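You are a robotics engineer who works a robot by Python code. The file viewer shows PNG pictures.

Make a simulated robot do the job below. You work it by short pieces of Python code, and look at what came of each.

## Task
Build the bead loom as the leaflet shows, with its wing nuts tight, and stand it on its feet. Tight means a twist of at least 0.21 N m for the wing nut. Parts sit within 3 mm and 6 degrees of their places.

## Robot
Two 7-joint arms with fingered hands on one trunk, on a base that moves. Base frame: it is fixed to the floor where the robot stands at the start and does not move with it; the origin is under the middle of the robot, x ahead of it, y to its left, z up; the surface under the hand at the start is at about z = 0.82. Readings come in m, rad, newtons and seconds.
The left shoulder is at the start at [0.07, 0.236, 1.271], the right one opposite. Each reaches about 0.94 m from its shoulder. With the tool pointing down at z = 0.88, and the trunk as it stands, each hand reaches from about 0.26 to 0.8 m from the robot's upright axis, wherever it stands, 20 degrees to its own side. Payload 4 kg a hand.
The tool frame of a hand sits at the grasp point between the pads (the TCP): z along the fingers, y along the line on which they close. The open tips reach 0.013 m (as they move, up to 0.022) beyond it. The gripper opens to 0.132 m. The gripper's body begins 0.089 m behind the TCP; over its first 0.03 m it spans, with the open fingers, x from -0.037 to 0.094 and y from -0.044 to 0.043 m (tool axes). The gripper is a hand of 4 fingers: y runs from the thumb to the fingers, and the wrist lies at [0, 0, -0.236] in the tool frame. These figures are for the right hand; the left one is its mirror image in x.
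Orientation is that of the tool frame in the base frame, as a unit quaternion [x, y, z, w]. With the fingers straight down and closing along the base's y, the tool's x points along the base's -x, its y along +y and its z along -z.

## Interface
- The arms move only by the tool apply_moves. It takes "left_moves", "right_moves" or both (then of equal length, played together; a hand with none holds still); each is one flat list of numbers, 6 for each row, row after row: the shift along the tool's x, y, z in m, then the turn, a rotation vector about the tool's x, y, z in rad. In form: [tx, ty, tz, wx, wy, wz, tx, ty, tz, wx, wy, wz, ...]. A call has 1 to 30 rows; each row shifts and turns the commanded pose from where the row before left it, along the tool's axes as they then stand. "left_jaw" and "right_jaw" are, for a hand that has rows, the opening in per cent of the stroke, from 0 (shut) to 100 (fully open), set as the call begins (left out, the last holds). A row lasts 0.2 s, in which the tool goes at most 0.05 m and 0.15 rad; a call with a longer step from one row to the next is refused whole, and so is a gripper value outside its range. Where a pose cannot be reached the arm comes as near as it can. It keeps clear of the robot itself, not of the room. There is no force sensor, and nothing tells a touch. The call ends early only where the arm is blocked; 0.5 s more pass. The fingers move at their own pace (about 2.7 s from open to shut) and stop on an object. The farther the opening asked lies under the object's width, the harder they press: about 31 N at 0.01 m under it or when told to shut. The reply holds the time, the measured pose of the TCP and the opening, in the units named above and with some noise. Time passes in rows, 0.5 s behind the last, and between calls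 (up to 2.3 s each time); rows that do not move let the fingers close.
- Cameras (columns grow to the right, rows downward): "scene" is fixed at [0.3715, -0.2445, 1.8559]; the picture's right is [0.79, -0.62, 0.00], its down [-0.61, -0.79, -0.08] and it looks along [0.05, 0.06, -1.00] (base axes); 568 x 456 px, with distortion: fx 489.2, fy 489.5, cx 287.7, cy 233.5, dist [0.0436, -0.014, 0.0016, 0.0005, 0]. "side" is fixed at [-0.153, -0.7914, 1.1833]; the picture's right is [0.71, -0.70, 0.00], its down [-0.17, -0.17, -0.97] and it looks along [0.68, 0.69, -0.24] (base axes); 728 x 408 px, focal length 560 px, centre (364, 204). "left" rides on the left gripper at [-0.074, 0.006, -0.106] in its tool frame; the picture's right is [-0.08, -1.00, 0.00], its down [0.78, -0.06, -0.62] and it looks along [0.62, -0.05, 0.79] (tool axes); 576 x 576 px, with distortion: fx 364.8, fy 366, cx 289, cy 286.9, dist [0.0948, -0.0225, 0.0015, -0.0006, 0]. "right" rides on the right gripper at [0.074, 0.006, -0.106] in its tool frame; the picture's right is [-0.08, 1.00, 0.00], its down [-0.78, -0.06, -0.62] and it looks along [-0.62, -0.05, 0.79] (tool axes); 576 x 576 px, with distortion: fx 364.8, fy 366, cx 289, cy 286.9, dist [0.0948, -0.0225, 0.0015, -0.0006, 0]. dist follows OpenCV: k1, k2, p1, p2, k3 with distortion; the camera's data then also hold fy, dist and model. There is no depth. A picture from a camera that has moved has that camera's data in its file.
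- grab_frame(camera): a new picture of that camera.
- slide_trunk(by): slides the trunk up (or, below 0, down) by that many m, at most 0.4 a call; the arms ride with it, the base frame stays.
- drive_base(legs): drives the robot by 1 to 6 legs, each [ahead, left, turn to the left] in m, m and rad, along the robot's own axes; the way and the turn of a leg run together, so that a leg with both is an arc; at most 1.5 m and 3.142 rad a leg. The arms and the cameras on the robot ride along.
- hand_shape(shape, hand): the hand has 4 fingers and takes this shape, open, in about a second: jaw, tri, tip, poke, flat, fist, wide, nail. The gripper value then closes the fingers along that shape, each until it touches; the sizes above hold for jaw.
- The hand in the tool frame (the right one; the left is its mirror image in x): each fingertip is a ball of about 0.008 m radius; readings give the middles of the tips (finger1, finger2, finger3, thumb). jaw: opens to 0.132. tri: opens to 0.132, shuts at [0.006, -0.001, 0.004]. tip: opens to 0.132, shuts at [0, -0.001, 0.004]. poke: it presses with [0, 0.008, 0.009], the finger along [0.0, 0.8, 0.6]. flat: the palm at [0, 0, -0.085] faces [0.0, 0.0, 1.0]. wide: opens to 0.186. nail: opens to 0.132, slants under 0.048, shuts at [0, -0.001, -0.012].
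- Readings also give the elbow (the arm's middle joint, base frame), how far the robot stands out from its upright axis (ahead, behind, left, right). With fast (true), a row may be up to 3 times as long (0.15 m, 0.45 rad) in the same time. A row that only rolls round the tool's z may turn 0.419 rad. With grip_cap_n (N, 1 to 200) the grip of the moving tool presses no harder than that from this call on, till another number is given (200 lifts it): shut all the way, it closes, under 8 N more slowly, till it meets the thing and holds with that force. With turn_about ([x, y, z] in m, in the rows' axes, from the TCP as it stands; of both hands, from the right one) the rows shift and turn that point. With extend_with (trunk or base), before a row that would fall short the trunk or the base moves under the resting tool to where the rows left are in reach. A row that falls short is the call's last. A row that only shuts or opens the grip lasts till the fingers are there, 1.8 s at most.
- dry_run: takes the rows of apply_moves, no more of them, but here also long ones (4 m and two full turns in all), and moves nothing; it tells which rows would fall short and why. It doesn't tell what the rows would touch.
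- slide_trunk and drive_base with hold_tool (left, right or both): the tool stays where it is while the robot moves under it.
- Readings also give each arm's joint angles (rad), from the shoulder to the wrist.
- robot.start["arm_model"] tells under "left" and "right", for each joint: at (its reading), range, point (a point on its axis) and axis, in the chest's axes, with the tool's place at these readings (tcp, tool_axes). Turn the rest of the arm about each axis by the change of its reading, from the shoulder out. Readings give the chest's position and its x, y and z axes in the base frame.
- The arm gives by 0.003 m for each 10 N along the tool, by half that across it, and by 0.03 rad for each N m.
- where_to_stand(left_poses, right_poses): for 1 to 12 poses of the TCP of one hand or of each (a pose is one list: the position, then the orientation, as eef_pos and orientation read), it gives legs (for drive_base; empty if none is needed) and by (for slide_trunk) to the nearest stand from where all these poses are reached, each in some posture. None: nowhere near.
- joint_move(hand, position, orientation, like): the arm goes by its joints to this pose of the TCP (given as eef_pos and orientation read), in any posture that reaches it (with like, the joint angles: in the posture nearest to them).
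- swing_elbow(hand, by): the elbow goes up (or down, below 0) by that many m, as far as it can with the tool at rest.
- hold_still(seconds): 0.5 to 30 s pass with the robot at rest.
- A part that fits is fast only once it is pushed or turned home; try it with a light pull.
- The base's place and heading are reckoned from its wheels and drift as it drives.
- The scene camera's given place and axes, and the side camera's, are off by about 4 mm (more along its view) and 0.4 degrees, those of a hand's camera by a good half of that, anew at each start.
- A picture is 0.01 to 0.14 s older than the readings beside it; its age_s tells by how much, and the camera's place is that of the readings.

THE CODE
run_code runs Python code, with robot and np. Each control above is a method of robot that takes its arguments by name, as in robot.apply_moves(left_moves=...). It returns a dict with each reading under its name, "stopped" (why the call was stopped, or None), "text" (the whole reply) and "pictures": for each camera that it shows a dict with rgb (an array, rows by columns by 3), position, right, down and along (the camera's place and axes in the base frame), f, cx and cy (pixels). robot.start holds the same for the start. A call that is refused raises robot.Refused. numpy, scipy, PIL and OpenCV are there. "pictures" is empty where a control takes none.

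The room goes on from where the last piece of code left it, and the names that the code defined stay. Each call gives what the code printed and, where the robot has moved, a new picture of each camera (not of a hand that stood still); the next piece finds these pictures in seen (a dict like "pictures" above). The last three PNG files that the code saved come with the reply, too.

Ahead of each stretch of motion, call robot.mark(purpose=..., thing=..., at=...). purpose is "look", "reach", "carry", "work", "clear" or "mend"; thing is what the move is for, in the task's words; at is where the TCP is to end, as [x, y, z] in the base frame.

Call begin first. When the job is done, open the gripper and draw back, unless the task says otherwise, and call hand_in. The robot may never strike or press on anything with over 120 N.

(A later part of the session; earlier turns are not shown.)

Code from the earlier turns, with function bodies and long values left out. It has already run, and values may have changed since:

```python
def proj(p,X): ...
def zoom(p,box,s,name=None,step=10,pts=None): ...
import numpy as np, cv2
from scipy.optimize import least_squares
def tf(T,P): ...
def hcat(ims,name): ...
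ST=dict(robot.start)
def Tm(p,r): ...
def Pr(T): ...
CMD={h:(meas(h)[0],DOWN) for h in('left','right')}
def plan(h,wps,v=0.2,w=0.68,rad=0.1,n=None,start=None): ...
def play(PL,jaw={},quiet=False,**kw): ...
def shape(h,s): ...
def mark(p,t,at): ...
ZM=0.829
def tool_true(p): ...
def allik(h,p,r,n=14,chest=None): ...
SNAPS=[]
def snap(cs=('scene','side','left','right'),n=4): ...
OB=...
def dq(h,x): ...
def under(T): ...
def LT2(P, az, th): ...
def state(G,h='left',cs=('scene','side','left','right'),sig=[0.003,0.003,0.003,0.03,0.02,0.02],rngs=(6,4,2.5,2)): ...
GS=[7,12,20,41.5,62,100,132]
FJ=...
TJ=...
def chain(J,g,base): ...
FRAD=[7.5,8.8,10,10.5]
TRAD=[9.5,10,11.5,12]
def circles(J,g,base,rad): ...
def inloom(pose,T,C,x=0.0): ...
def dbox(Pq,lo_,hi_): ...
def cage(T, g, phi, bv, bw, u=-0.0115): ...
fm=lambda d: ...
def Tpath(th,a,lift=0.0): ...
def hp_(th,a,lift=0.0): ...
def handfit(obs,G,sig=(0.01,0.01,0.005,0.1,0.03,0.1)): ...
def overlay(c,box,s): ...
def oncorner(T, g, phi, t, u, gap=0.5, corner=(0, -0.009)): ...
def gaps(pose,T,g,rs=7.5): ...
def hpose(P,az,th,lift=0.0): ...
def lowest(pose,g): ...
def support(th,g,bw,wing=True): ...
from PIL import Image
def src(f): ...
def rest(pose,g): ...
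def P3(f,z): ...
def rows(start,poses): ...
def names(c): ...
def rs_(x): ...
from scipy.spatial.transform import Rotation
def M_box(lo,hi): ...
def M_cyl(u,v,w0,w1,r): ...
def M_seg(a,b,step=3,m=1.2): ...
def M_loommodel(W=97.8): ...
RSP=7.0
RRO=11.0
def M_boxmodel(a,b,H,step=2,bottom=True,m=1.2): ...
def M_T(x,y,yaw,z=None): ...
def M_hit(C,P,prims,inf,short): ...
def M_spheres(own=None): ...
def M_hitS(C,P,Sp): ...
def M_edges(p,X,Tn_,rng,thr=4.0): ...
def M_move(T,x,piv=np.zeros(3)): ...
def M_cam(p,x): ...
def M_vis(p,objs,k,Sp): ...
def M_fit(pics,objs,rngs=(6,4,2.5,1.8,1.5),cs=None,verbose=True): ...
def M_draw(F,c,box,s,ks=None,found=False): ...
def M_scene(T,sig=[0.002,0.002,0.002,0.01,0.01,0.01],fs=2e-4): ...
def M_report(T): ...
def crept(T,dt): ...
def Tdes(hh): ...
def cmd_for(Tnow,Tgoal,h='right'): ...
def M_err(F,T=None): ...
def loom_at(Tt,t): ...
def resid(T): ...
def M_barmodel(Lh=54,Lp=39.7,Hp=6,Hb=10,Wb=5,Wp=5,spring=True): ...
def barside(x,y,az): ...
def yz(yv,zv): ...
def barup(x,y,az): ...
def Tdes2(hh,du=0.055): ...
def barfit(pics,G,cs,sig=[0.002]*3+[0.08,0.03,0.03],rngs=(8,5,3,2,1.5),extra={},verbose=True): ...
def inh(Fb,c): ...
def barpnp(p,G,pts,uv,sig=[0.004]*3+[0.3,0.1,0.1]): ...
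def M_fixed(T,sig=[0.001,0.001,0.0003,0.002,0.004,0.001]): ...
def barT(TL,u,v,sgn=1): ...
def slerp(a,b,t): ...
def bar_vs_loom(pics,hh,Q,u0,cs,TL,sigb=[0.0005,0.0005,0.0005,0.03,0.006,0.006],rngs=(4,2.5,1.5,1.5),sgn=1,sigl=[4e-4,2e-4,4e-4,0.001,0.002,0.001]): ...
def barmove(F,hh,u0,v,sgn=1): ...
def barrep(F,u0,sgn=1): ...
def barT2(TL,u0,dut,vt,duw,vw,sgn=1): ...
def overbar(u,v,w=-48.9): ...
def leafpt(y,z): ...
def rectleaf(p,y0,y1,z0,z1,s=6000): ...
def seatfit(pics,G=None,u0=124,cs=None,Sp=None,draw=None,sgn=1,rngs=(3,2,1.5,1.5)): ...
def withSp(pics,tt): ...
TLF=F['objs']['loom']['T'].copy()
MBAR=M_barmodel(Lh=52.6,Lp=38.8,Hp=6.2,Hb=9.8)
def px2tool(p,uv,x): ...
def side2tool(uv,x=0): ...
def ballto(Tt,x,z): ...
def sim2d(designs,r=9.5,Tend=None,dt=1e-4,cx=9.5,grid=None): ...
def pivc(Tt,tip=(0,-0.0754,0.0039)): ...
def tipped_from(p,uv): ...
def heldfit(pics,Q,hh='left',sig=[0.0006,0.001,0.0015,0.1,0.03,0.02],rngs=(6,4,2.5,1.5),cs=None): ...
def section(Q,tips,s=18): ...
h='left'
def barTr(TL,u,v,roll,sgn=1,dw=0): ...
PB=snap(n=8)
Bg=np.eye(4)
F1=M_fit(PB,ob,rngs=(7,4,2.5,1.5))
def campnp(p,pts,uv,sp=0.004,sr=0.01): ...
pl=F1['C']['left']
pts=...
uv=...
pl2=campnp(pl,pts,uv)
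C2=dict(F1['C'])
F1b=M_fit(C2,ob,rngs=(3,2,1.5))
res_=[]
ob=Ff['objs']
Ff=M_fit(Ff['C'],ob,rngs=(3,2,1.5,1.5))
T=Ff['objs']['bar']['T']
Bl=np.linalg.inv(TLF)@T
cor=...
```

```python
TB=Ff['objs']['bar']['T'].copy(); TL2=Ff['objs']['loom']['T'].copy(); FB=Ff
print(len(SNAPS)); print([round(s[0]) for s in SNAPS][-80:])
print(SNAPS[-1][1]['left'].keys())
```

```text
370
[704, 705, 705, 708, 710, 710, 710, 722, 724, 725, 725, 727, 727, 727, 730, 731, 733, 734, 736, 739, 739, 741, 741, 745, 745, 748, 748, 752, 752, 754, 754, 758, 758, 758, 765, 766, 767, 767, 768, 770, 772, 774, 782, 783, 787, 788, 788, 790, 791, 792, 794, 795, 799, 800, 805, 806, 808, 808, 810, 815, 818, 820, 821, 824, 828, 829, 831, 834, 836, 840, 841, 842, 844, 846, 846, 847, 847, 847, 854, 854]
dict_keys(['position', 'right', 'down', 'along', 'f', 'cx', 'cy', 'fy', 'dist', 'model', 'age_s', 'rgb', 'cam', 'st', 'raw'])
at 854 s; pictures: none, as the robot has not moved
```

```python
print(GS,FRAD,TRAD)
for g in (10,22,35,50): print(g,np.round(chain(FJ,g,[30,-88]),1).tolist(),np.round(chain(TJ,g,[-30,-88]),1).tolist())
L=[]
for i,(t,P,_) in enumerate(SNAPS):
    p=next(iter(P.values())); st=p.get('st',{})
    L.append((i,round(t),st.get('left_shape'),st.get('left_opening'),st.get('right_shape'),st.get('right_opening')))
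print([l for l in L if l[2]=='tip' or l[4]=='tip'][:60])
print([l for l in L if l[4]=='jaw' and l[5] and l[5]<0.03][-12:])
```

```text
[7, 12, 20, 41.5, 62, 100, 132] [7.5, 8.8, 10, 10.5] [9.5, 10, 11.5, 12]
10 [[12.5, 5.0], [30.3, -10.0], [42.6, -41.6], [30.0, -88.0]] [[-14.5, 4.0], [-23.0, -15.8], [-45.1, -41.6], [-30.0, -88.0]]
22 [[18.5, 5.0], [34.8, -12.1], [45.7, -43.6], [30.0, -88.0]] [[-20.5, 4.0], [-28.2, -16.3], [-48.0, -43.2], [-30.0, -88.0]]
35 [[25.0, 5.0], [39.8, -12.6], [48.6, -44.5], [30.0, -88.0]] [[-26.8, 4.0], [-33.9, -16.0], [-51.3, -44.9], [-30.0, -88.0]]
50 [[32.5, 5.0], [45.5, -13.8], [51.9, -45.8], [30.0, -88.0]] [[-34.4, 4.0], [-40.1, -16.3], [-54.8, -46.7], [-30.0, -88.0]]
[(26, 227, 'nail', 0.0278, 'tip', 0.0149), (27, 230, 'nail', 0.0278, 'tip', 0.0003), (28, 231, 'nail', 0.0278, 'tip', 0.0003), (29, 234, 'nail', 0.0278, 'tip', 0.0002), (30, 235, 'nail', 0.0278, 'tip', 0.0002), (31, 236, 'nail', 0.0278, 'tip', 0.0002), (32, 237, 'nail', 0.0278, 'tip', 0.0002), (33, 238, 'nail', 0.0278, 'tip', 0.0002), (34, 238, 'nail', 0.0278, 'tip', 0.0005), (35, 240, 'nail', 0.0278, 'tip', 0.0005), (36, 240, 'nail', 0.0278, 'tip', 0.0005), (37, 244, 'jaw', 0.0653, 'tip', 0.0005), (38, 247, 'jaw', 0.0398, 'tip', 0.0), (39, 247, 'jaw', 0.0398, 'tip', 0.0), (40, 250, 'jaw', 0.0377, 'tip', 0.0), (41, 250, 'jaw', 0.0377, 'tip', 0.0), (42, 250, 'jaw', 0.0377, 'tip', 0.0), (66, 332, 'tip', 0.1316, 'tip', 0.1309), (67, 336, 'tip', 0.0162, 'tip', 0.0159), (68, 341, 'tip', 0.0004, 'tip', 0.0), (69, 345, 'tip', 0.0004, 'tip', 0.0), (70, 346, 'tip', 0.0, 'tip', 0.0), (71, 347, 'tip', 0.0, 'tip', 0.0), (72, 351, 'tip', 0.0, 'jaw', 0.1312), (73, 353, 'tip', 0.0, 'jaw', 0.0661), (74, 353, 'tip', 0.0, 'jaw', 0.0661), (75, 359, 'tip', 0.0, 'jaw', 0.031), (76, 364, 'tip', 0.0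, 'jaw', 0.0312), (77, 369, 'tip', 0.0083, 'jaw', 0.0654), (78, 370, 'tip', 0.0, 'jaw', 0.0654), (79, 372, 'tip', 0.0, 'jaw', 0.0654), (80, 375, 'tip', 0.1321, 'jaw', 0.0654), (81, 375, 'tip', 0.1321, 'jaw', 0.0654), (82, 376, 'tip', 0.1321, 'jaw', 0.0654), (83, 378, 'tip', 0.1319, 'jaw', 0.0654), (84, 379, 'tip', 0.1322, 'jaw', 0.0654), (85, 383, 'tip', 0.0154, 'jaw', 0.044), (86, 383, 'tip', 0.0154, 'jaw', 0.044), (87, 384, 'tip', 0.0153, 'jaw', 0.0445), (88, 384, 'tip', 0.0153, 'jaw', 0.0445), (89, 384, 'tip', 0.0153, 'jaw', 0.0445), (90, 384, 'tip', 0.0153, 'jaw', 0.0445), (91, 385, 'tip', 0.0153, 'jaw', 0.0445), (92, 385, 'tip', 0.0153, 'jaw', 0.0445), (93, 388, 'tip', 0.0, 'jaw', 0.0446), (94, 388, 'tip', 0.0, 'jaw', 0.0446), (95, 391, 'tip', 0.1307, 'jaw', 0.0444), (96, 392, 'tip', 0.1307, 'jaw', 0.0443), (97, 394, 'tip', 0.1307, 'jaw', 0.0443), (98, 394, 'tip', 0.1307, 'jaw', 0.0443), (99, 395, 'tip', 0.1307, 'jaw', 0.0444), (100, 396, 'tip', 0.1308, 'jaw', 0.0443), (101, 396, 'tip', 0.1308, 'jaw', 0.0443), (102, 398, 'tip', 0.1308, 'jaw', 0.0444), (103, 400, 'tip', 0.1307, 'jaw', 0.0444), (104, 400, 'tip', 0.1307, 'jaw', 0.0444), (105, 403, 'tip', 0.1308, 'jaw', 0.0443), (106, 404, 'tip', 0.1308, 'jaw', 0.0444), (107, 404, 'tip', 0.1308, 'jaw', 0.0444), (108, 406, 'tip', 0.1308, 'jaw', 0.0444)]
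[(340, 794, 'jaw', 0.0975, 'jaw', 0.0056), (341, 795, 'jaw', 0.0975, 'jaw', 0.0058), (342, 799, 'jaw', 0.0975, 'jaw', 0.0001), (343, 800, 'jaw', 0.0975, 'jaw', 0.0001), (344, 805, 'jaw', 0.0975, 'jaw', 0.0083), (345, 806, 'jaw', 0.0975, 'jaw', 0.0075), (346, 808, 'jaw', 0.0975, 'jaw', 0.0066), (347, 808, 'jaw', 0.0975, 'jaw', 0.0049), (348, 810, 'jaw', 0.0975, 'jaw', 0.0042), (350, 818, 'jaw', 0.0975, 'jaw', 0.0183), (351, 820, 'jaw', 0.0975, 'jaw', 0.0078), (352, 821, 'jaw', 0.0975, 'jaw', 0.0077)]
at 854 s; pictures: none, as the robot has not moved
```

```python
for g in (100,105,120,132): print(g,np.round(chain(FJ,g,[30,-88]),1).tolist(),np.round(chain(TJ,g,[-30,-88]),1).tolist())
for i in (26,66,67,77,80,85):
    st=next(iter(SNAPS[i][1].values()))['st']
    for hh in ('left','right'):
        if st.get(hh+'_shape')=='tip': print(i,hh,st[hh+'_opening'],st[hh+'_fingertips'])
print(OB['railL'],OB['mat'])
```

```text
100 [[57.5, 5.0], [64.0, -17.0], [62.0, -50.0], [30.0, -88.0]] [[-59.5, 4.0], [-61.0, -17.0], [-66.0, -51.0], [-30.0, -88.0]]
105 [[60.1, 5.0], [65.7, -17.2], [62.9, -50.0], [30.0, -88.0]] [[-62.0, 4.0], [-63.0, -17.0], [-66.9, -51.0], [-30.0, -88.0]]
120 [[67.8, 5.0], [70.9, -17.6], [65.8, -50.0], [30.0, -88.0]] [[-69.5, 4.0], [-69.1, -17.0], [-69.8, -51.0], [-30.0, -88.0]]
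132 [[74.0, 5.0], [75.0, -18.0], [68.0, -50.0], [30.0, -88.0]] [[-75.5, 4.0], [-74.0, -17.0], [-72.0, -51.0], [-30.0, -88.0]]
26 right 0.0149 [[0.0233, 0.1027, -0.0117], [0.0005, 0.0157, 0.0054], [-0.0223, 0.1033, -0.0121], [0.0001, -0.0168, 0.004]]
66 left 0.1316 [[-0.0236, 0.0998, -0.0091], [0.0, 0.0745, 0.0056], [0.023, 0.0968, -0.0074], [0.0005, -0.0718, 0.0056]]
66 right 0.1309 [[0.023, 0.1026, -0.0116], [-0.0004, 0.0744, 0.0042], [-0.0231, 0.1024, -0.012], [-0.0003, -0.0752, 0.0022]]
67 left 0.0162 [[-0.024, 0.1028, -0.0116], [0.0007, 0.0159, 0.0046], [0.0231, 0.1033, -0.0116], [-0.0003, -0.0181, 0.0036]]
67 right 0.0159 [[0.0227, 0.1007, -0.0105], [0.0001, 0.0158, 0.0056], [-0.0231, 0.1024, -0.012], [-0.0002, -0.0175, 0.0041]]
77 left 0.0083 [[-0.023, 0.1033, -0.0121], [-0.0003, 0.0113, 0.0048], [0.0222, 0.103, -0.0124], [0.0002, -0.014, 0.0026]]
80 left 0.1321 [[-0.0232, 0.1029, -0.0124], [0.0, 0.0738, 0.0055], [0.0234, 0.102, -0.0119], [0.0003, -0.0748, 0.0036]]
85 left 0.0154 [[-0.0229, 0.1008, -0.0106], [0.0, 0.0151, 0.0057], [0.0231, 0.101, -0.0111], [0.0003, -0.0171, 0.0029]]
{'f': <function o_rail at 0x7f7bc69184a0>, 'x': array([ 0.6184,  0.0638, -0.1213,  0.0276,  0.0038,  0.0136]), 's': array([0.0001, 0.0001, 0.0018, 0.    , 0.    , 0.0001]), 'kind': 'wood', 'sd': array([0.0001, 0.0001, 0.0017, 0.    , 0.    , 0.0001]), 'x0': array([ 0.6185,  0.0639, -0.1214,  0.0276,  0.0038,  0.0137])} {'f': <function o_mat at 0x7f7bc691aa20>, 'x': array([ 0.6999,  0.1148, -0.1182]), 's': array([0.0001, 0.0001, 0.0002]), 'kind': 'felt', 'sd': array([0.0001, 0.0001, 0.0002]), 'x0': array([ 0.6999,  0.1148, -0.1182])}
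at 854 s; pictures: none, as the robot has not moved
```

```python
print(RSP,RRO)
def sd_box(P,lo,hi):
    lo=np.array(lo,float);hi=np.array(hi,float);q=np.abs(P-(lo+hi)/2)-(hi-lo)/2
    return np.linalg.norm(np.maximum(q,0),axis=1)+np.minimum(q.max(1),0)
def sd_cyl(P,u,v,w0,w1,r):
    q=np.c_[np.hypot(P[:,0]-u,P[:,1]-v)-r,np.abs(P[:,2]-(w0+w1)/2)-(w1-w0)/2]
    return np.linalg.norm(np.maximum(q,0),axis=1)+np.minimum(q.max(1),0)
def sd_world(Pw,TL):
    P=tf(np.linalg.inv(TL),Pw)*1e3;D={}
    for nm,(w0,w1) in dict(teal=(-9,0),wood=(-97.8,-88.8)).items():
        D[nm]=sd_box(P,(-140,-16,w0),(140,48,w1))
        D[nm+'post']=np.min([sd_box(P,(a,48,w0),(b,78,w1)) for a,b in((-140,-108),(108,140))],0)
    D['spacer']=np.min([sd_cyl(P,u,18,-89,-9,RSP) for u in(-122,0,122)],0)
    D['roller']=np.min([sd_cyl(P,u,26,-89,-9,RRO) for u in(-68,68)],0)
    D['nut']=np.min([sd_cyl(P,u,18,0,22,18) for u in(-122,0,122)],0)
    D['knob']=np.min([sd_cyl(P,u,26,0,20,15.5) for u in(-68,68)],0)
    D['barR']=sd_box(P,(119,62,-101.5),(129,85,3.6))
    D['mat']=(Pw[:,2]-ZM)*1e3
    D['railL']=sd_box(tf(np.linalg.inv(M_T(*OB['railL']['x'][:3])),Pw)*[1e3,1e3,0]+np.c_[np.zeros((len(Pw),2)),(Pw[:,2]-ZM)*1e3],(-28,-4,0),(28,4,14))
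    D['leaf']=np.where(Pw[:,1]<0.06,(0.7169+0.114*Pw[:,1]+0.5665*(Pw[:,2]-0.83)-Pw[:,0])*865,999)
    return D
def sd_bar(Pw,TBar):
    P=tf(np.linalg.inv(TBar),Pw)*1e3
    return np.min([sd_box(P,(-52.5,-5,0),(52.5,5,9.8)),sd_box(P,(-38.8,-5,-6.2),(38.8,5,0)),sd_cyl(P[:,[1,2,0]],0,13.1,-34,34,3.3)],0)
def handS(g,sx=-1):
    cf=circles(FJ,g,[30,-88],FRAD);ct=circles(TJ,g,[-30,-88],TRAD)
    S_=[np.c_[np.zeros(36),cf],np.c_[np.zeros(36),ct]];N=['finger']*36+['thumb']*36
    for x in(-23,23):
        t=np.linspace(0,1,12)[:,None];S_.append(np.c_[np.full(12,x),np.array([30,-88])*(1-t)+np.array([102,-11.5])*t,np.linspace(14,9,12)]);N+=['spare']*12
    S_.append(np.array([[0,0,-128,44],[0,0,-170,36],[0,0,-205,36],[0,0,-236,46],[sx*78,6,-112,20]]+[[x,y,-100,12] for x in(-28,0,28) for y in(-33,0,33)],float));N+=['palm','neck','neck','wrist','cam']+['palm']*9
    return np.vstack(S_),np.array(N)
def clr(p,q,g,TBar=None,held=None,TL=None,k=3):
    TL=TL2 if TL is None else TL
    S_,N=handS(g);W_=q.apply(S_[:,:3]*1e-3)+p;r_=S_[:,3]
    D=sd_world(W_,TL)
    if TBar is not None: D['bar']=sd_bar(W_,TBar)
    o=[(round(float((d-r_).min()),1),N[(d-r_).argmin()]+'-'+nm) for nm,d in D.items()]
    if held is not None:
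        pts=np.array([(x,y,z) for x in np.linspace(-52.5,52.5,43) for y in(-5,5) for z in(0,9.8)]+[(x,y,-6.2) for x in np.linspace(-38.8,38.8,32) for y in(-5,5)]+[(x,y,z) for x in np.linspace(-34,34,28) for y,z in((0,16.4),(3.3,13.1),(-3.3,13.1))])*1e-3
        o+=[(round(float(d.min()),1),'BAR-'+nm) for nm,d in sd_world(tf(Tm(p,q)@held,pts),TL).items()]
    return [(a,str(b)) for a,b in sorted(o)[:k]]
zb=np.array([0,-1,-0.035]);zb/=np.linalg.norm(zb)
Qs=np.eye(4);Qs[:3,0]=[1,0,0];Qs[:3,2]=zb;Qs[:3,1]=np.cross(zb,[1,0,0]);Qs[:3,3]=[0.003,0.0051,0.0047-0.0006]
pg,qg=Pr(TB@np.linalg.inv(Qs));print(pg,qg.as_matrix())
for back in (0,0.01,0.025,0.05):
    print(back,clr(pg-qg.apply([0,0,back]),qg,33,TB,k=5))
_=allik('left',pg,qg)
Qset=np.eye(4)
def barflat(TL,u,v=53.0,w=-48.9):
    B=np.eye(4);B[:3,0]=[0,0,-1];B[:3,2]=[-1,0,0];B[:3,1]=np.cross(B[:3,2],B[:3,0]);B[:3,3]=np.array([u+4.9,v,w])*1e-3;return TL@B
ps,qs=Pr(barflat(TL2,-86)@np.linalg.inv(Qs));print(ps,qs.as_matrix(),(qs*qg.inv()).magnitude());print(clr(ps,qs,36,None,Qs,k=6));_=allik('left',ps,qs)
```

```text
7.0 11.0
[0.5866 0.0091 0.8641] [[ 0.3257 -0.9389 -0.1116]
 [-0.7715 -0.1956 -0.6054]
 [ 0.5466  0.2833 -0.788 ]]
0 [(-2.2, 'spare-tealpost'), (2.3, 'finger-teal'), (4.6, 'finger-spacer'), (5.1, 'thumb-bar'), (9.8, 'thumb-wood')]
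0.01 [(4.4, 'spare-tealpost'), (5.8, 'finger-bar'), (7.5, 'finger-teal'), (13.0, 'finger-spacer'), (14.3, 'thumb-wood')]
0.025 [(15.1, 'spare-tealpost'), (15.5, 'finger-bar'), (17.1, 'finger-teal'), (22.2, 'thumb-wood'), (26.8, 'finger-spacer')]
0.05 [(30.8, 'finger-tealpost'), (34.2, 'finger-teal'), (36.3, 'thumb-wood'), (36.3, 'thumb-woodpost'), (38.6, 'finger-bar')]
    left [ 1.3   0.43 -1.58  1.2  -1.01  0.37 -0.49] mg 0.46 elbow [0.39 0.35 1.18]
    left [ 0.59 -0.35  0.09  1.24  0.84 -2.01  2.77] mg 0.00 elbow [0.28 0.12 1.02]
    left [ 1.68 -0.34  2.55  1.09  1.3   0.11  1.13] mg 0.02 elbow [0.4  0.14 1.28]
[ 0.5759 -0.054   0.9023] [[ 0.9976 -0.0685 -0.0026]
 [-0.0685 -0.997  -0.0371]
 [-0.0001  0.0372 -0.9993]] 1.3398134350177022
[(0.0, 'BAR-teal'), (0.0, 'BAR-wood'), (9.3, 'finger-roller'), (10.1, 'BAR-knob'), (12.0, 'BAR-tealpost'), (12.0, 'BAR-woodpost')]
    left [ 1.67 -0.08 -1.97  1.11 -1.21  0.28  1.16] mg 0.26 elbow [0.41 0.18 1.29]
    left [ 0.65 -0.26 -0.57  1.3   0.45 -2.   -1.45] mg 0.01 elbow [0.29 0.13 1.02]
at 854 s; pictures: none, as the robot has not moved
```

```python
def Qpinch(x0,psi,flip=True,th=0.0,bias=0.0006):
    Q=np.eye(4)
    if flip:
        zb=np.array([0,-1,-0.035-th]);xb=np.array([np.cos(psi),0,np.sin(psi)]);sp=np.array([0,-0.008,0.00425-bias])
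    else:
        zb=np.array([0,1,0.035-th]);xb=np.array([-np.cos(psi),0,np.sin(psi)]);sp=np.array([0,0.008,0.0048-bias])
    zb/=np.linalg.norm(zb);xb=xb-zb*(xb@zb);xb/=np.linalg.norm(xb)
    Q[:3,0]=xb;Q[:3,2]=zb;Q[:3,1]=np.cross(zb,xb);Q[:3,3]=sp-0.0131*zb-x0*1e-3*xb;return Q
for flip in (True,False):
  for x0 in (-3,-8,-13):
    for psi in (-0.3,0,0.25,0.45):
        Q=Qpinch(x0,psi,flip);p,q=Pr(TB@np.linalg.inv(Q));print(flip,x0,psi,np.round(q.apply([0,0,1]),2),clr(p,q,32,TB,k=4))
```

```text
True -3 -0.3 [-0.2  -0.35 -0.91] [(-4.8, 'spare-tealpost'), (2.0, 'finger-teal'), (4.6, 'thumb-bar'), (4.8, 'finger-spacer')]
True -3 0 [-0.11 -0.61 -0.79] [(-2.2, 'spare-tealpost'), (2.6, 'finger-teal'), (4.6, 'thumb-bar'), (4.8, 'finger-spacer')]
True -3 0.25 [-0.03 -0.78 -0.63] [(3.2, 'spare-tealpost'), (3.8, 'finger-teal'), (4.6, 'thumb-bar'), (4.7, 'finger-spacer')]
True -3 0.45 [ 0.04 -0.88 -0.47] [(2.8, 'cam-mat'), (4.6, 'finger-teal'), (4.6, 'thumb-bar'), (4.7, 'finger-spacer')]
True -8 -0.3 [-0.2  -0.35 -0.91] [(-6.0, 'spare-tealpost'), (2.2, 'finger-teal'), (4.6, 'thumb-bar'), (8.2, 'finger-spacer')]
True -8 0 [-0.11 -0.61 -0.79] [(-2.0, 'spare-tealpost'), (4.4, 'finger-teal'), (4.6, 'thumb-bar'), (8.2, 'finger-spacer')]
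True -8 0.25 [-0.03 -0.78 -0.63] [(4.6, 'thumb-bar'), (6.1, 'finger-teal'), (6.9, 'spare-tealpost'), (8.1, 'finger-spacer')]
True -8 0.45 [ 0.04 -0.88 -0.47] [(0.1, 'cam-mat'), (4.6, 'thumb-bar'), (6.8, 'finger-teal'), (8.1, 'finger-spacer')]
True -13 -0.3 [-0.2  -0.35 -0.91] [(-6.6, 'spare-tealpost'), (3.8, 'finger-teal'), (4.6, 'thumb-bar'), (9.7, 'thumb-mat')]
True -13 0 [-0.11 -0.61 -0.79] [(0.3, 'spare-tealpost'), (4.6, 'thumb-bar'), (7.0, 'finger-teal'), (9.8, 'thumb-mat')]
True -13 0.25 [-0.03 -0.78 -0.63] [(4.6, 'thumb-bar'), (8.4, 'finger-teal'), (9.9, 'thumb-mat'), (10.9, 'spare-tealpost')]
True -13 0.45 [ 0.04 -0.88 -0.47] [(-2.6, 'cam-mat'), (4.6, 'thumb-bar'), (7.8, 'thumb-railL'), (8.9, 'finger-teal')]
False -3 -0.3 [-0.14 -0.34 -0.93] [(-1.9, 'thumb-tealpost'), (2.0, 'thumb-spacer'), (2.4, 'thumb-teal'), (4.5, 'thumb-bar')]
False -3 0 [-0.05 -0.59 -0.81] [(-0.4, 'spare-mat'), (1.8, 'thumb-spacer'), (4.5, 'thumb-bar'), (4.9, 'thumb-teal')]
False -3 0.25 [ 0.04 -0.76 -0.65] [(-7.5, 'spare-mat'), (0.1, 'spare-railL'), (1.7, 'thumb-spacer'), (4.5, 'thumb-bar')]
False -3 0.45 [ 0.1  -0.87 -0.49] [(-13.1, 'spare-mat'), (-3.4, 'spare-railL'), (1.6, 'thumb-spacer'), (4.5, 'thumb-bar')]
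False -8 -0.3 [-0.14 -0.34 -0.93] [(1.3, 'thumb-tealpost'), (2.8, 'thumb-teal'), (4.5, 'thumb-bar'), (5.3, 'spare-mat')]
False -8 0 [-0.05 -0.59 -0.81] [(-3.1, 'spare-mat'), (4.5, 'thumb-bar'), (5.2, 'thumb-spacer'), (6.8, 'spare-railL')]
False -8 0.25 [ 0.04 -0.76 -0.65] [(-10.3, 'spare-mat'), (0.0, 'spare-railL'), (4.5, 'thumb-bar'), (5.1, 'thumb-spacer')]
False -8 0.45 [ 0.1  -0.87 -0.49] [(-15.8, 'spare-mat'), (-1.5, 'spare-railL'), (4.5, 'thumb-bar'), (5.0, 'thumb-spacer')]
False -13 -0.3 [-0.14 -0.34 -0.93] [(2.5, 'spare-mat'), (4.5, 'thumb-bar'), (4.6, 'thumb-tealpost'), (4.8, 'thumb-teal')]
False -13 0 [-0.05 -0.59 -0.81] [(-5.8, 'spare-mat'), (4.5, 'thumb-bar'), (5.6, 'spare-railL'), (7.6, 'thumb-teal')]
False -13 0.25 [ 0.04 -0.76 -0.65] [(-13.0, 'spare-mat'), (2.1, 'spare-railL'), (4.5, 'thumb-bar'), (7.7, 'thumb-teal')]
False -13 0.45 [ 0.1  -0.87 -0.49] [(-18.6, 'spare-mat'), (1.7, 'spare-railL'), (4.5, 'thumb-bar'), (7.7, 'thumb-teal')]
at 854 s; pictures: none, as the robot has not moved
```

```python
Qs=Qpinch(-7,0.27)
pg,qg=Pr(TB@np.linalg.inv(Qs)); zg=qg.apply([0,0,1])
print(pg,clr(pg,qg,32,TB,k=6)); _=allik('left',pg,qg)
ps,qs=Pr(barflat(TL2,-84)@np.linalg.inv(Qs));print(ps,qs.apply([0,0,1]),(qs*qg.inv()).magnitude());print(clr(ps,qs,36,None,Qs,k=6));_=allik('left',ps,qs)
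p0,q0=CMD[h]; print('turn',(qg*q0.inv()).magnitude())
# (a) rise clear and roll
pa=pg-zg*0.085+[0,0,0.045]
Xa=plan(h,[(p0+[0,0.015,0.03],q0),(np.array([0.585,0.05,0.985]),slerp(q0,qg,0.45)),(pa,qg)],v=0.15,w=0.7,rad=0.03)
for p,q in Xa: print('a',np.round(p,3),clr(p,q,10,TB))
print('open',clr(pa,qg,132,TB))
pb=pg-zg*0.022
Xb=plan(h,[(pg-zg*0.06+[0,0,0.012],qg),(pb,qg)],v=0.05,w=0.7,rad=0.03)
for i,(p,q) in enumerate(Xb): print('b',np.round(p,3),clr(p,q,max(32,132-49*0.2*i),TB))
```

```text
[0.585  0.0129 0.8612] [(4.6, 'thumb-bar'), (5.8, 'finger-teal'), (7.0, 'spare-tealpost'), (7.4, 'finger-spacer'), (13.1, 'thumb-wood'), (13.2, 'thumb-mat')]
    left [ 1.13  0.58 -1.46  1.3  -0.79  0.43 -0.55] mg 0.67 elbow [0.35 0.4  1.14]
    left [ 0.97  0.52 -1.13  1.23 -1.05  0.29 -0.73] mg 0.42 elbow [0.34 0.38 1.1 ]
    left [ 1.59 -0.24  2.57  1.09  1.42 -0.09  0.98] mg 0.00 elbow [0.41 0.17 1.25]
[ 0.5707 -0.0556  0.9021] [ 0.2632 -0.0553 -0.9632] 1.339813435017702
[(-0.0, 'BAR-teal'), (-0.0, 'BAR-wood'), (9.1, 'BAR-knob'), (9.1, 'spare-teal'), (9.9, 'finger-roller'), (11.5, 'BAR-roller')]
    left [ 1.63  0.05 -1.87  1.45 -1.18 -0.16  1.33] mg 0.28 elbow [0.42 0.22 1.28]
    left [ 0.53 -0.13 -0.73  1.57  0.43 -1.84 -1.32] mg 0.16 elbow [0.26 0.17 0.99]
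turn 1.3639760570531503
a [ 0.581 -0.011  0.964] [(31.6, 'thumb-tealpost'), (33.2, 'thumb-woodpost'), (41.1, 'thumb-bar')]
a [0.581 0.001 0.975] [(40.0, 'thumb-woodpost'), (42.0, 'thumb-tealpost'), (55.1, 'thumb-wood')]
a [0.582 0.013 0.977] [(46.0, 'thumb-woodpost'), (48.3, 'thumb-tealpost'), (64.8, 'thumb-wood')]
a [0.583 0.025 0.98 ] [(51.2, 'thumb-woodpost'), (54.6, 'thumb-tealpost'), (74.6, 'thumb-wood')]
a [0.584 0.037 0.982] [(58.2, 'thumb-woodpost'), (63.1, 'thumb-tealpost'), (81.1, 'thumb-wood')]
a [0.585 0.049 0.985] [(66.8, 'thumb-woodpost'), (72.7, 'thumb-tealpost'), (88.5, 'thumb-wood')]
a [0.585 0.055 0.981] [(68.6, 'thumb-woodpost'), (75.6, 'thumb-tealpost'), (89.0, 'thumb-wood')]
a [0.586 0.06  0.976] [(70.2, 'thumb-woodpost'), (77.6, 'finger-tealpost'), (89.2, 'thumb-wood')]
a [0.586 0.065 0.972] [(72.3, 'thumb-woodpost'), (76.6, 'finger-tealpost'), (89.9, 'thumb-wood')]
a [0.586 0.07  0.967] [(75.1, 'thumb-woodpost'), (76.5, 'finger-tealpost'), (91.2, 'thumb-wood')]
a [0.587 0.075 0.962] [(77.2, 'finger-tealpost'), (78.0, 'thumb-woodpost'), (92.8, 'thumb-wood')]
a [0.587 0.08  0.958] [(78.6, 'finger-tealpost'), (80.9, 'thumb-woodpost'), (94.5, 'thumb-wood')]
open [(73.5, 'finger-tealpost'), (86.9, 'thumb-railL'), (89.9, 'thumb-woodpost')]
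b [ 0.581 -0.014  0.94 ] [(-14.7, 'thumb-spacer'), (-13.8, 'thumb-bar'), (22.0, 'thumb-wood')]
b [ 0.582 -0.006  0.937] [(-11.2, 'thumb-bar'), (-3.3, 'thumb-spacer'), (15.2, 'thumb-wood')]
b [0.582 0.002 0.933] [(-3.0, 'thumb-bar'), (9.0, 'thumb-spacer'), (10.2, 'thumb-wood')]
b [0.583 0.01  0.93 ] [(8.6, 'thumb-bar'), (11.9, 'thumb-wood'), (18.1, 'thumb-woodpost')]
b [0.583 0.018 0.927] [(18.5, 'thumb-wood'), (19.6, 'thumb-bar'), (21.3, 'thumb-woodpost')]
b [0.584 0.027 0.924] [(26.6, 'thumb-wood'), (27.5, 'thumb-woodpost'), (29.2, 'finger-tealpost')]
b [0.585 0.035 0.92 ] [(23.6, 'finger-tealpost'), (34.3, 'thumb-wood'), (34.4, 'thumb-woodpost')]
b [0.585 0.043 0.917] [(24.9, 'finger-tealpost'), (42.1, 'thumb-railL'), (42.1, 'thumb-wood')]
b [0.586 0.051 0.914] [(32.3, 'finger-tealpost'), (43.5, 'finger-teal'), (44.3, 'thumb-railL')]
b [0.586 0.059 0.91 ] [(42.5, 'finger-tealpost'), (46.2, 'thumb-railL'), (47.4, 'finger-teal')]
b [0.586 0.054 0.903] [(40.6, 'finger-tealpost'), (41.1, 'thumb-railL'), (42.5, 'finger-teal')]
b [0.586 0.048 0.896] [(35.2, 'thumb-railL'), (35.7, 'finger-tealpost'), (36.1, 'finger-teal')]
b [0.586 0.042 0.888] [(28.3, 'finger-bar'), (30.1, 'finger-teal'), (30.1, 'finger-tealpost')]
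b [0.586 0.036 0.881] [(19.4, 'finger-bar'), (24.9, 'finger-teal'), (25.2, 'finger-tealpost')]
b [0.585 0.03  0.875] [(12.2, 'finger-bar'), (20.4, 'finger-teal'), (20.8, 'spare-tealpost')]
at 854 s; pictures: none, as the robot has not moved
```

```python
pa=pg-zg*0.088+[0,0,0.012]
Xa=plan(h,[(p0+[0,0.015,0.018],q0),(np.array([0.585,0.05,0.96]),slerp(q0,qg,0.5)),(pa,qg)],v=0.15,w=0.7,rad=0.03)
print(len(Xa),min(clr(p,q,10,TB)[0] for p,q in Xa[1:]),clr(pa,qg,132,TB))
Xb=plan(h,[(pg-zg*0.05,qg),(pb,qg)],v=0.04,w=0.7,rad=0.03,start=(pa,qg))
print(len(Xb),[clr(p,q,max(32,132-49*0.2*max(i-1,0)),TB)[0] for i,(p,q) in enumerate(Xb)])
assert min(clr(p,q,10,TB)[0][0] for p,q in Xa[1:])>15 and min(clr(p,q,max(32,132-49*0.2*max(i-1,0)),TB)[0][0] for i,(p,q) in enumerate(Xb))>8
print(dq(h,Xa+Xb))
mark('mend','spring bar',pb)
r=play({h:Xa}); shape(h,'tip'); r=play({h:Xb},{h:0.033},grip_cap_n=20)
PC=snap()
Image.fromarray(PC['left']['rgb']).save('/tmp/a.png')
Image.fromarray(zoom(PC['side'],(270,150,420,280),6)).save('/tmp/b.png')
```

```text
11 (35.0, 'thumb-woodpost') [(58.9, 'thumb-railL'), (59.9, 'finger-tealpost'), (65.3, 'thumb-mat')]
10 [(52.8, 'thumb-railL'), (45.6, 'thumb-railL'), (38.4, 'thumb-railL'), (32.3, 'thumb-railL'), (27.1, 'thumb-railL'), (22.6, 'thumb-railL'), (19.3, 'thumb-railL'), (18.1, 'thumb-railL'), (15.1, 'finger-teal'), (13.0, 'finger-teal')]
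every row is in reach
t 856.9 rows 11
left pos [0.5867 0.085  0.9282] err mm [-0.2  2.6  1. ] rot err mrad [1.2 3.3 1.2] open 0.0089 j [ 1.12  0.74 -1.23  1.4  -1.04  0.44 -0.61]
None 0.1314 [[-0.0228  0.1006 -0.0107]
 [ 0.0002  0.0721  0.0062]
 [ 0.024   0.1024 -0.0119]
 [ 0.0005 -0.0717  0.0045]]
t 860.5 rows 10
left pos [0.5852 0.0319 0.8761] err mm [-0.3  1.6  1.4] rot err mrad [1.2 3.3 1.2] open 0.0336 j [ 1.05  0.61 -1.27  1.32 -0.95  0.37 -0.63]
at 860 s; pictures: scene, left, side, a.png, b.png
```

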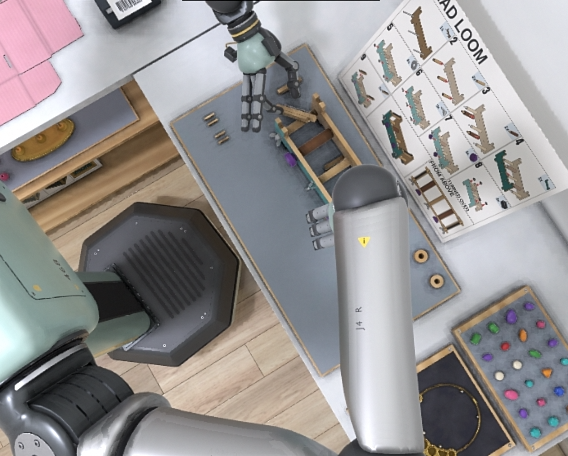

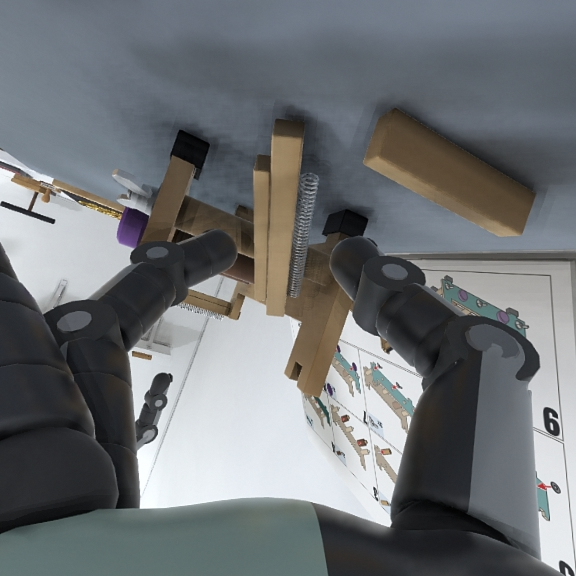

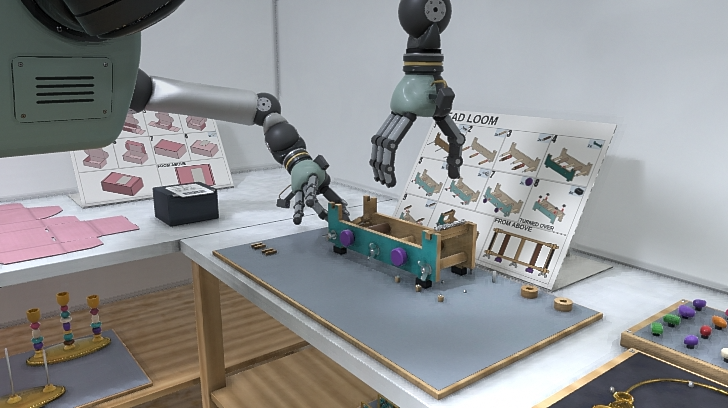

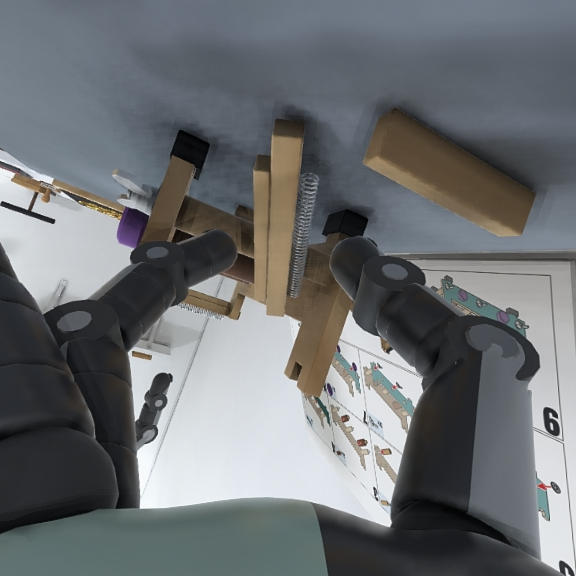

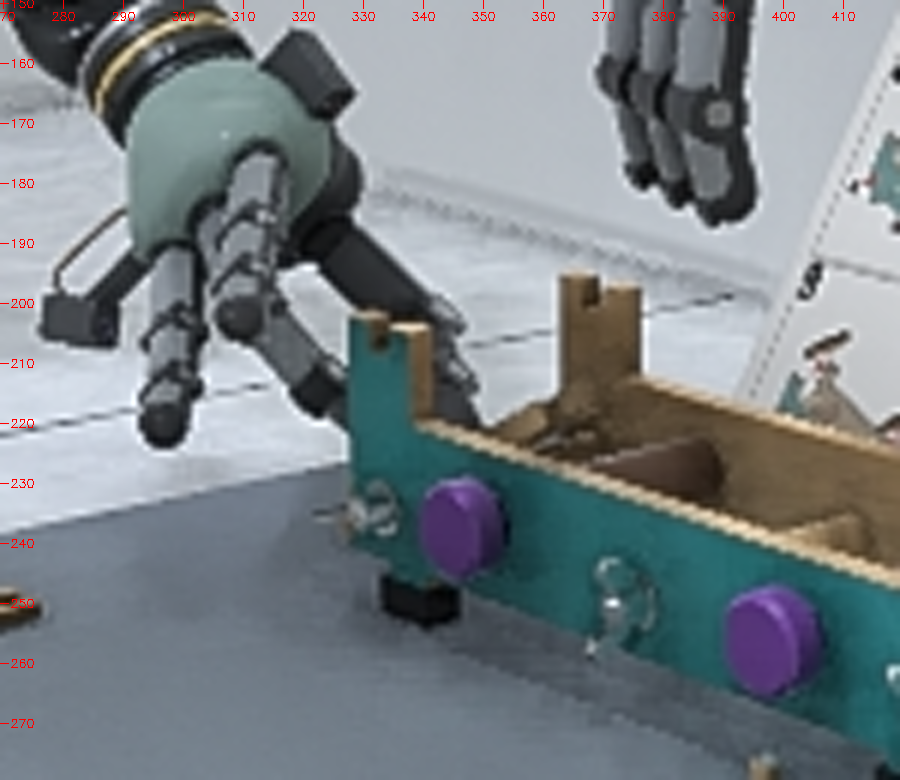

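```python
def freefit(P,T0,TL,sig=[0.0007]*3+[0.08,0.012,0.012],rngs=(4,2.5,1.5,1.5),pre=(9,6,4,2.5)):
    ob=M_fixed(TL,sig=[3e-4,2e-4,3e-4,0.001,0.001,0.001]); ob['bar']=dict(T=T0.copy(),m=MBAR,small=True)
    F1=M_fit(P,ob,rngs=pre,verbose=False)
    ob['bar']=dict(T=T0.copy(),m=MBAR,sig=sig,small=True,piv=np.array([0,0,0.004]))
    return M_fit(F1['C'],ob,rngs=rngs)
Fc=freefit(PC,TB,TL2); T=Fc['objs']['bar']['T']; print(np.round(T,4)); print(np.round(np.linalg.inv(TB)@T,4))
Tt=tool_true(Fc['C']['left']); print('true',Tt[:3,3],'cmd',CMD[h][0],(Pr(Tt)[1]*CMD[h][1].inv()).as_rotvec())
Qn=inh(Fc,'left'); print(np.round(Qs[:3]*[1,1,1,1000],3))
Image.fromarray(M_draw(Fc,'left',(150,90,420,410),4)).save('/tmp/a.png')
Image.fromarray(zoom(PC['left'],(220,100,350,330),5)).save('/tmp/b.png')
```

```text
scene shift [-0.   0.   0.   0.   0.1  0. ] {'loom': (401, 0.19), 'railL': (21, 0.34), 'railR': (23, 0.25), 'mat': (53, 0.19), 'bar': (97, 0.37)}
side shift [ 0.  -0.   0.   0.   0.1  0. ] {'loom': (669, 0.2), 'mat': (49, 0.16), 'bar': (63, 0.48)}
left shift [ 0.1 -0.3  0.   0.3  0.4 -0.3] {'loom': (102, 0.74), 'railL': (21, 0.46), 'mat': (9, 1.18), 'bar': (125, 0.53)}
right shift [-0.2 -0.  -0.1  0.2 -0.4 -0. ] {'loom': (720, 0.24), 'railL': (19, 0.24), 'mat': (51, 0.07), 'bar': (181, 0.25)}
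[[ 0.3268 -0.0994  0.9399  0.5823]
 [-0.7726 -0.6009  0.2051  0.0033]
 [ 0.5444 -0.7931 -0.2731  0.8641]
 [ 0.      0.      0.      1.    ]]
[[ 1.     -0.0023 -0.0014  0.0001]
 [ 0.0023  0.9998  0.0211 -0.0001]
 [ 0.0014 -0.0211  0.9998 -0.0002]
 [ 0.      0.      0.      1.    ]]
true [0.5863 0.0281 0.8763] cmd [0.5855 0.0303 0.8747] [0.0041 0.0033 0.0008]
[[ 0.964 -0.265 -0.004  4.283]
 [-0.008 -0.013 -1.     5.114]
 [ 0.264  0.964 -0.015 27.196]]
[[ 0.964 -0.267  0.     6.747]
 [-0.009 -0.034 -0.999  5.027]
 [ 0.266  0.963 -0.035  5.973]]
at 860 s; pictures: a.png, b.png
```

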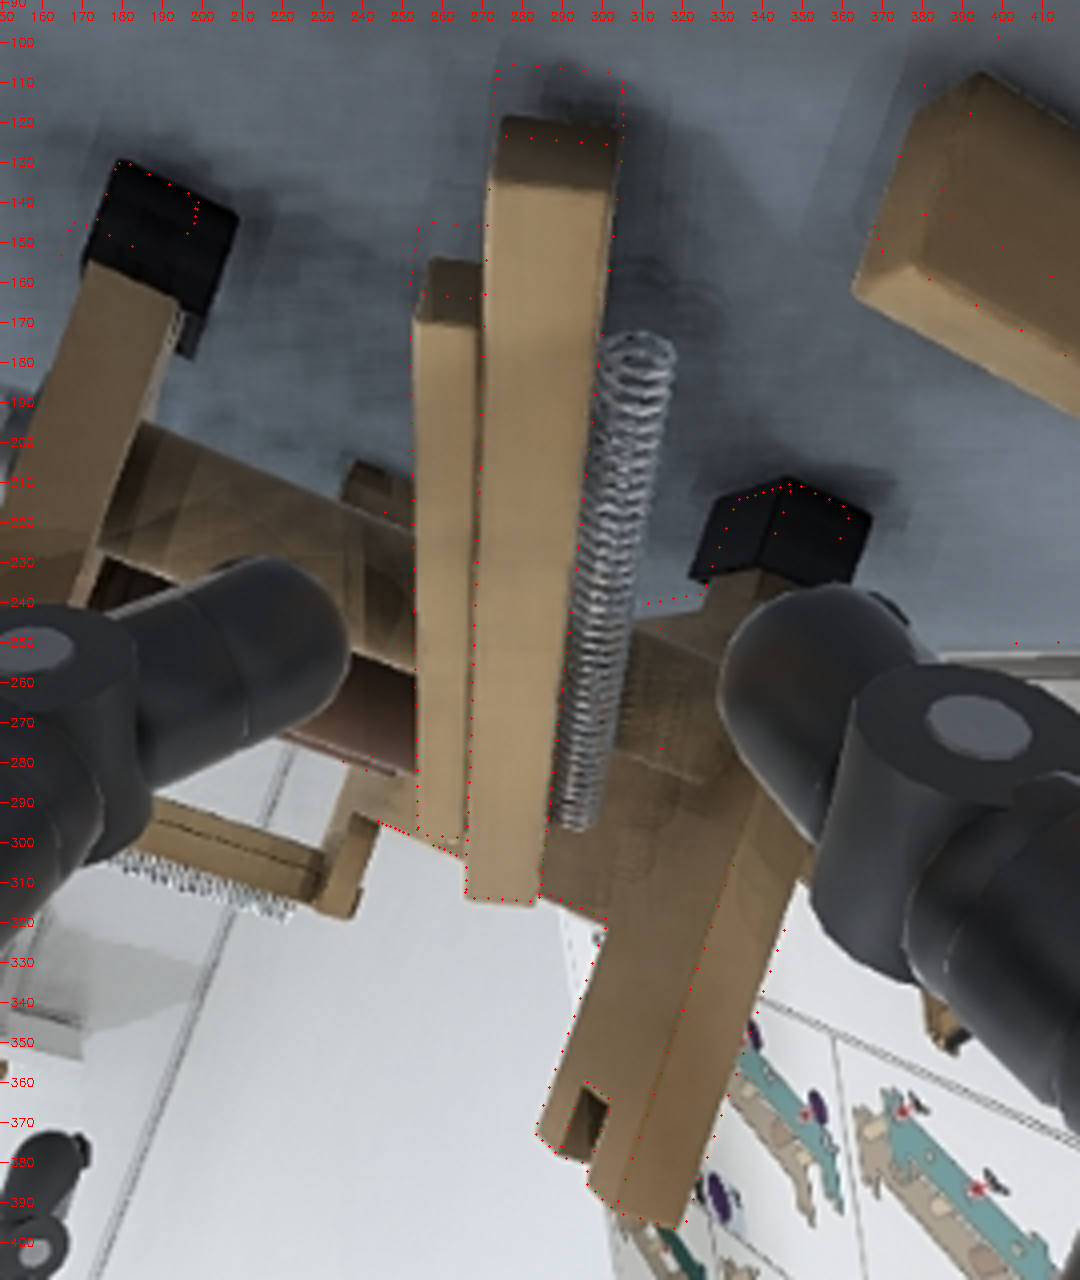

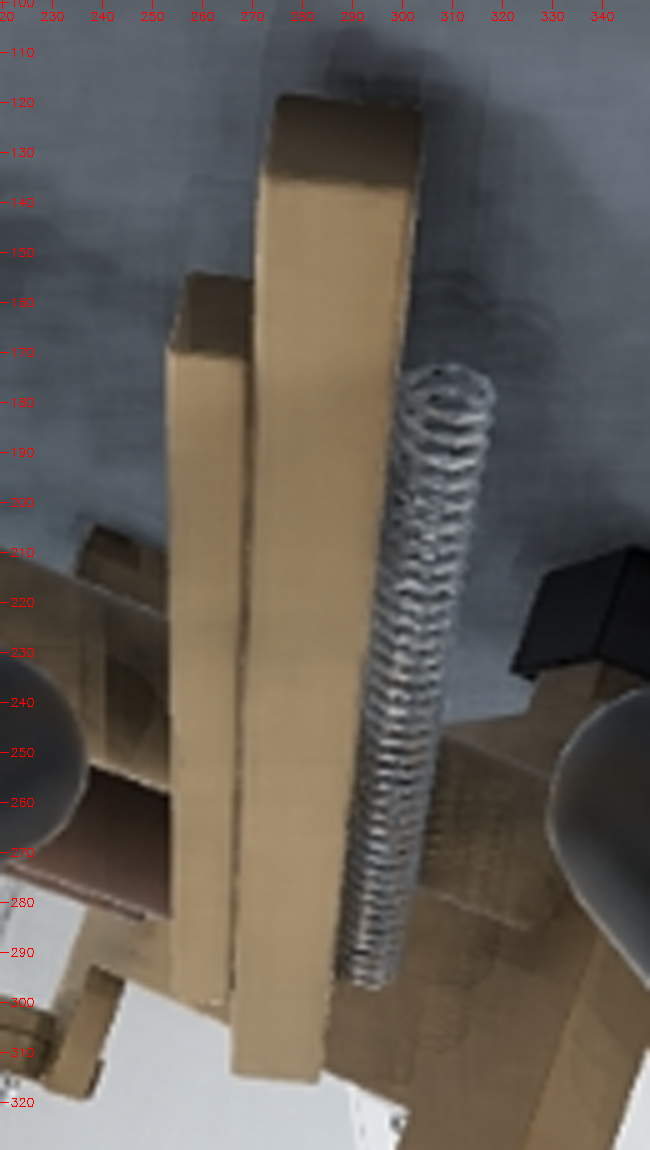

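```python
bp=np.array([(-52.5,-5,0),(-52.5,-5,9.8),(-52.5,5,0),(-52.5,5,9.8),(-38.8,-5,-6.2),(-38.8,5,-6.2),(52.5,-5,0),(52.5,-5,9.8),(38.8,-5,-6.2)])
buv=np.array([(271.9,135.5),(302.5,137.1),(275.1,118.1),(304.5,119.9),(253.1,169.5),(257.1,153.5),(265.9,314.9),(283.5,315.9),(254.1,299.9)])
lp=np.array([(-140,78,-97.8),(-140,78,-88.8),(-108,78,-88.8),(-140,0,0),(-140,0,-9),(-140,0,-88.8)]);luv=np.array([(319.5,396.5),(304.5,392.5),(283.3,373.3),(172,155),(194,165),(339.5,231.5)])
pl=campnp(PC['left'],tf(TL2,lp*1e-3),luv)
print(np.round(proj(pl,tf(T,bp*1e-3))-buv,1))
G=barpnp(pl,T,bp,buv,sig=[0.002]*3+[0.1,0.03,0.03]); print(np.round(np.linalg.inv(T)@G,4))
C2=dict(Fc['C']);C2['left']=pl
ob=M_fixed(TL2,sig=[3e-4,2e-4,3e-4,0.001,0.001,0.001]); ob['bar']=dict(T=G.copy(),m=MBAR,sig=[0.001]*3+[0.05,0.012,0.012],small=True,piv=np.array([0,0,0.004]))
Fc2=M_fit(C2,ob,rngs=(3,2,1.5,1.5)); T2=Fc2['objs']['bar']['T']; print(np.round(np.linalg.inv(TB)@T2,4))
Tt=tool_true(Fc2['C']['left']); print('true',Tt[:3,3],'cmd',CMD[h][0],(Pr(Tt)[1]*CMD[h][1].inv()).as_rotvec()); Qn=inh(Fc2,'left')
Image.fromarray(M_draw(Fc2,'left',(150,90,420,410),4)).save('/tmp/a.png')
hcat([M_draw(Fc2,'scene',(262,88,332,148),10),M_draw(Fc2,'right',(280,340,380,410),7)],'/tmp/b.png')
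```

```text
res [ 0.2 -3.1 -1.2 -3.5 -2.5  1.7 -1.9  1.  -2.4  0.7  8.4  3.6] shift [-3.6  4.5 13.7] [ 91.9 -18.5  23.3]
[[-0.9 -5.6]
 [-1.8 -5.1]
 [-4.2 -2.7]
 [-5.3 -2.4]
 [-1.3 -2.5]
 [-4.5 -1.6]
 [-4.1  3. ]
 [-3.9  2.4]
 [-3.5  2.2]]
pnp res [ 0.4 -1.2  0.3  0.3 -0.2 -0.3 -0.5  1.   0.3  0.4 -0.5 -0.1 -0.1 -0.1  0.   0.5  0.4 -0.6]
[[ 0.9985 -0.0543 -0.0119 -0.001 ]
 [ 0.0531  0.9946 -0.0889 -0.0013]
 [ 0.0167  0.0882  0.996   0.0017]
 [ 0.      0.      0.      1.    ]]
scene shift [ 0.   0.   0.   0.1 -0.2 -0.1] {'loom': (401, 0.2), 'railL': (21, 0.4), 'railR': (23, 0.29), 'mat': (53, 0.13), 'bar': (95, 0.41)}
side shift [ 0.   0.  -0.   0.1  0.1 -0.1] {'loom': (666, 0.2), 'mat': (49, 0.16), 'bar': (68, 0.38)}
left shift [-0.9 -0.2 -0.8  0.1  0.7 -1.3] {'loom': (57, 0.66), 'railL': (4, 0.42), 'mat': (5, 0.68), 'bar': (132, 0.31)}
right shift [ 0.1 -0.1 -0.1  0.8  0.1 -0.5] {'loom': (719, 0.23), 'railL': (19, 0.26), 'mat': (52, 0.17), 'bar': (173, 0.52)}
[[ 0.9998 -0.0168 -0.0109 -0.0003]
 [ 0.0165  0.9995 -0.0257 -0.0002]
 [ 0.0113  0.0255  0.9996  0.0005]
 [ 0.      0.      0.      1.    ]]
true [0.5837 0.0367 0.8784] cmd [0.5855 0.0303 0.8747] [ 0.0943 -0.0151  0.0233]
[[ 0.979 -0.205 -0.002 10.869]
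 [-0.003 -0.004 -1.     5.088]
 [ 0.205  0.979 -0.005 33.921]]
at 860 s; pictures: a.png, b.png
```

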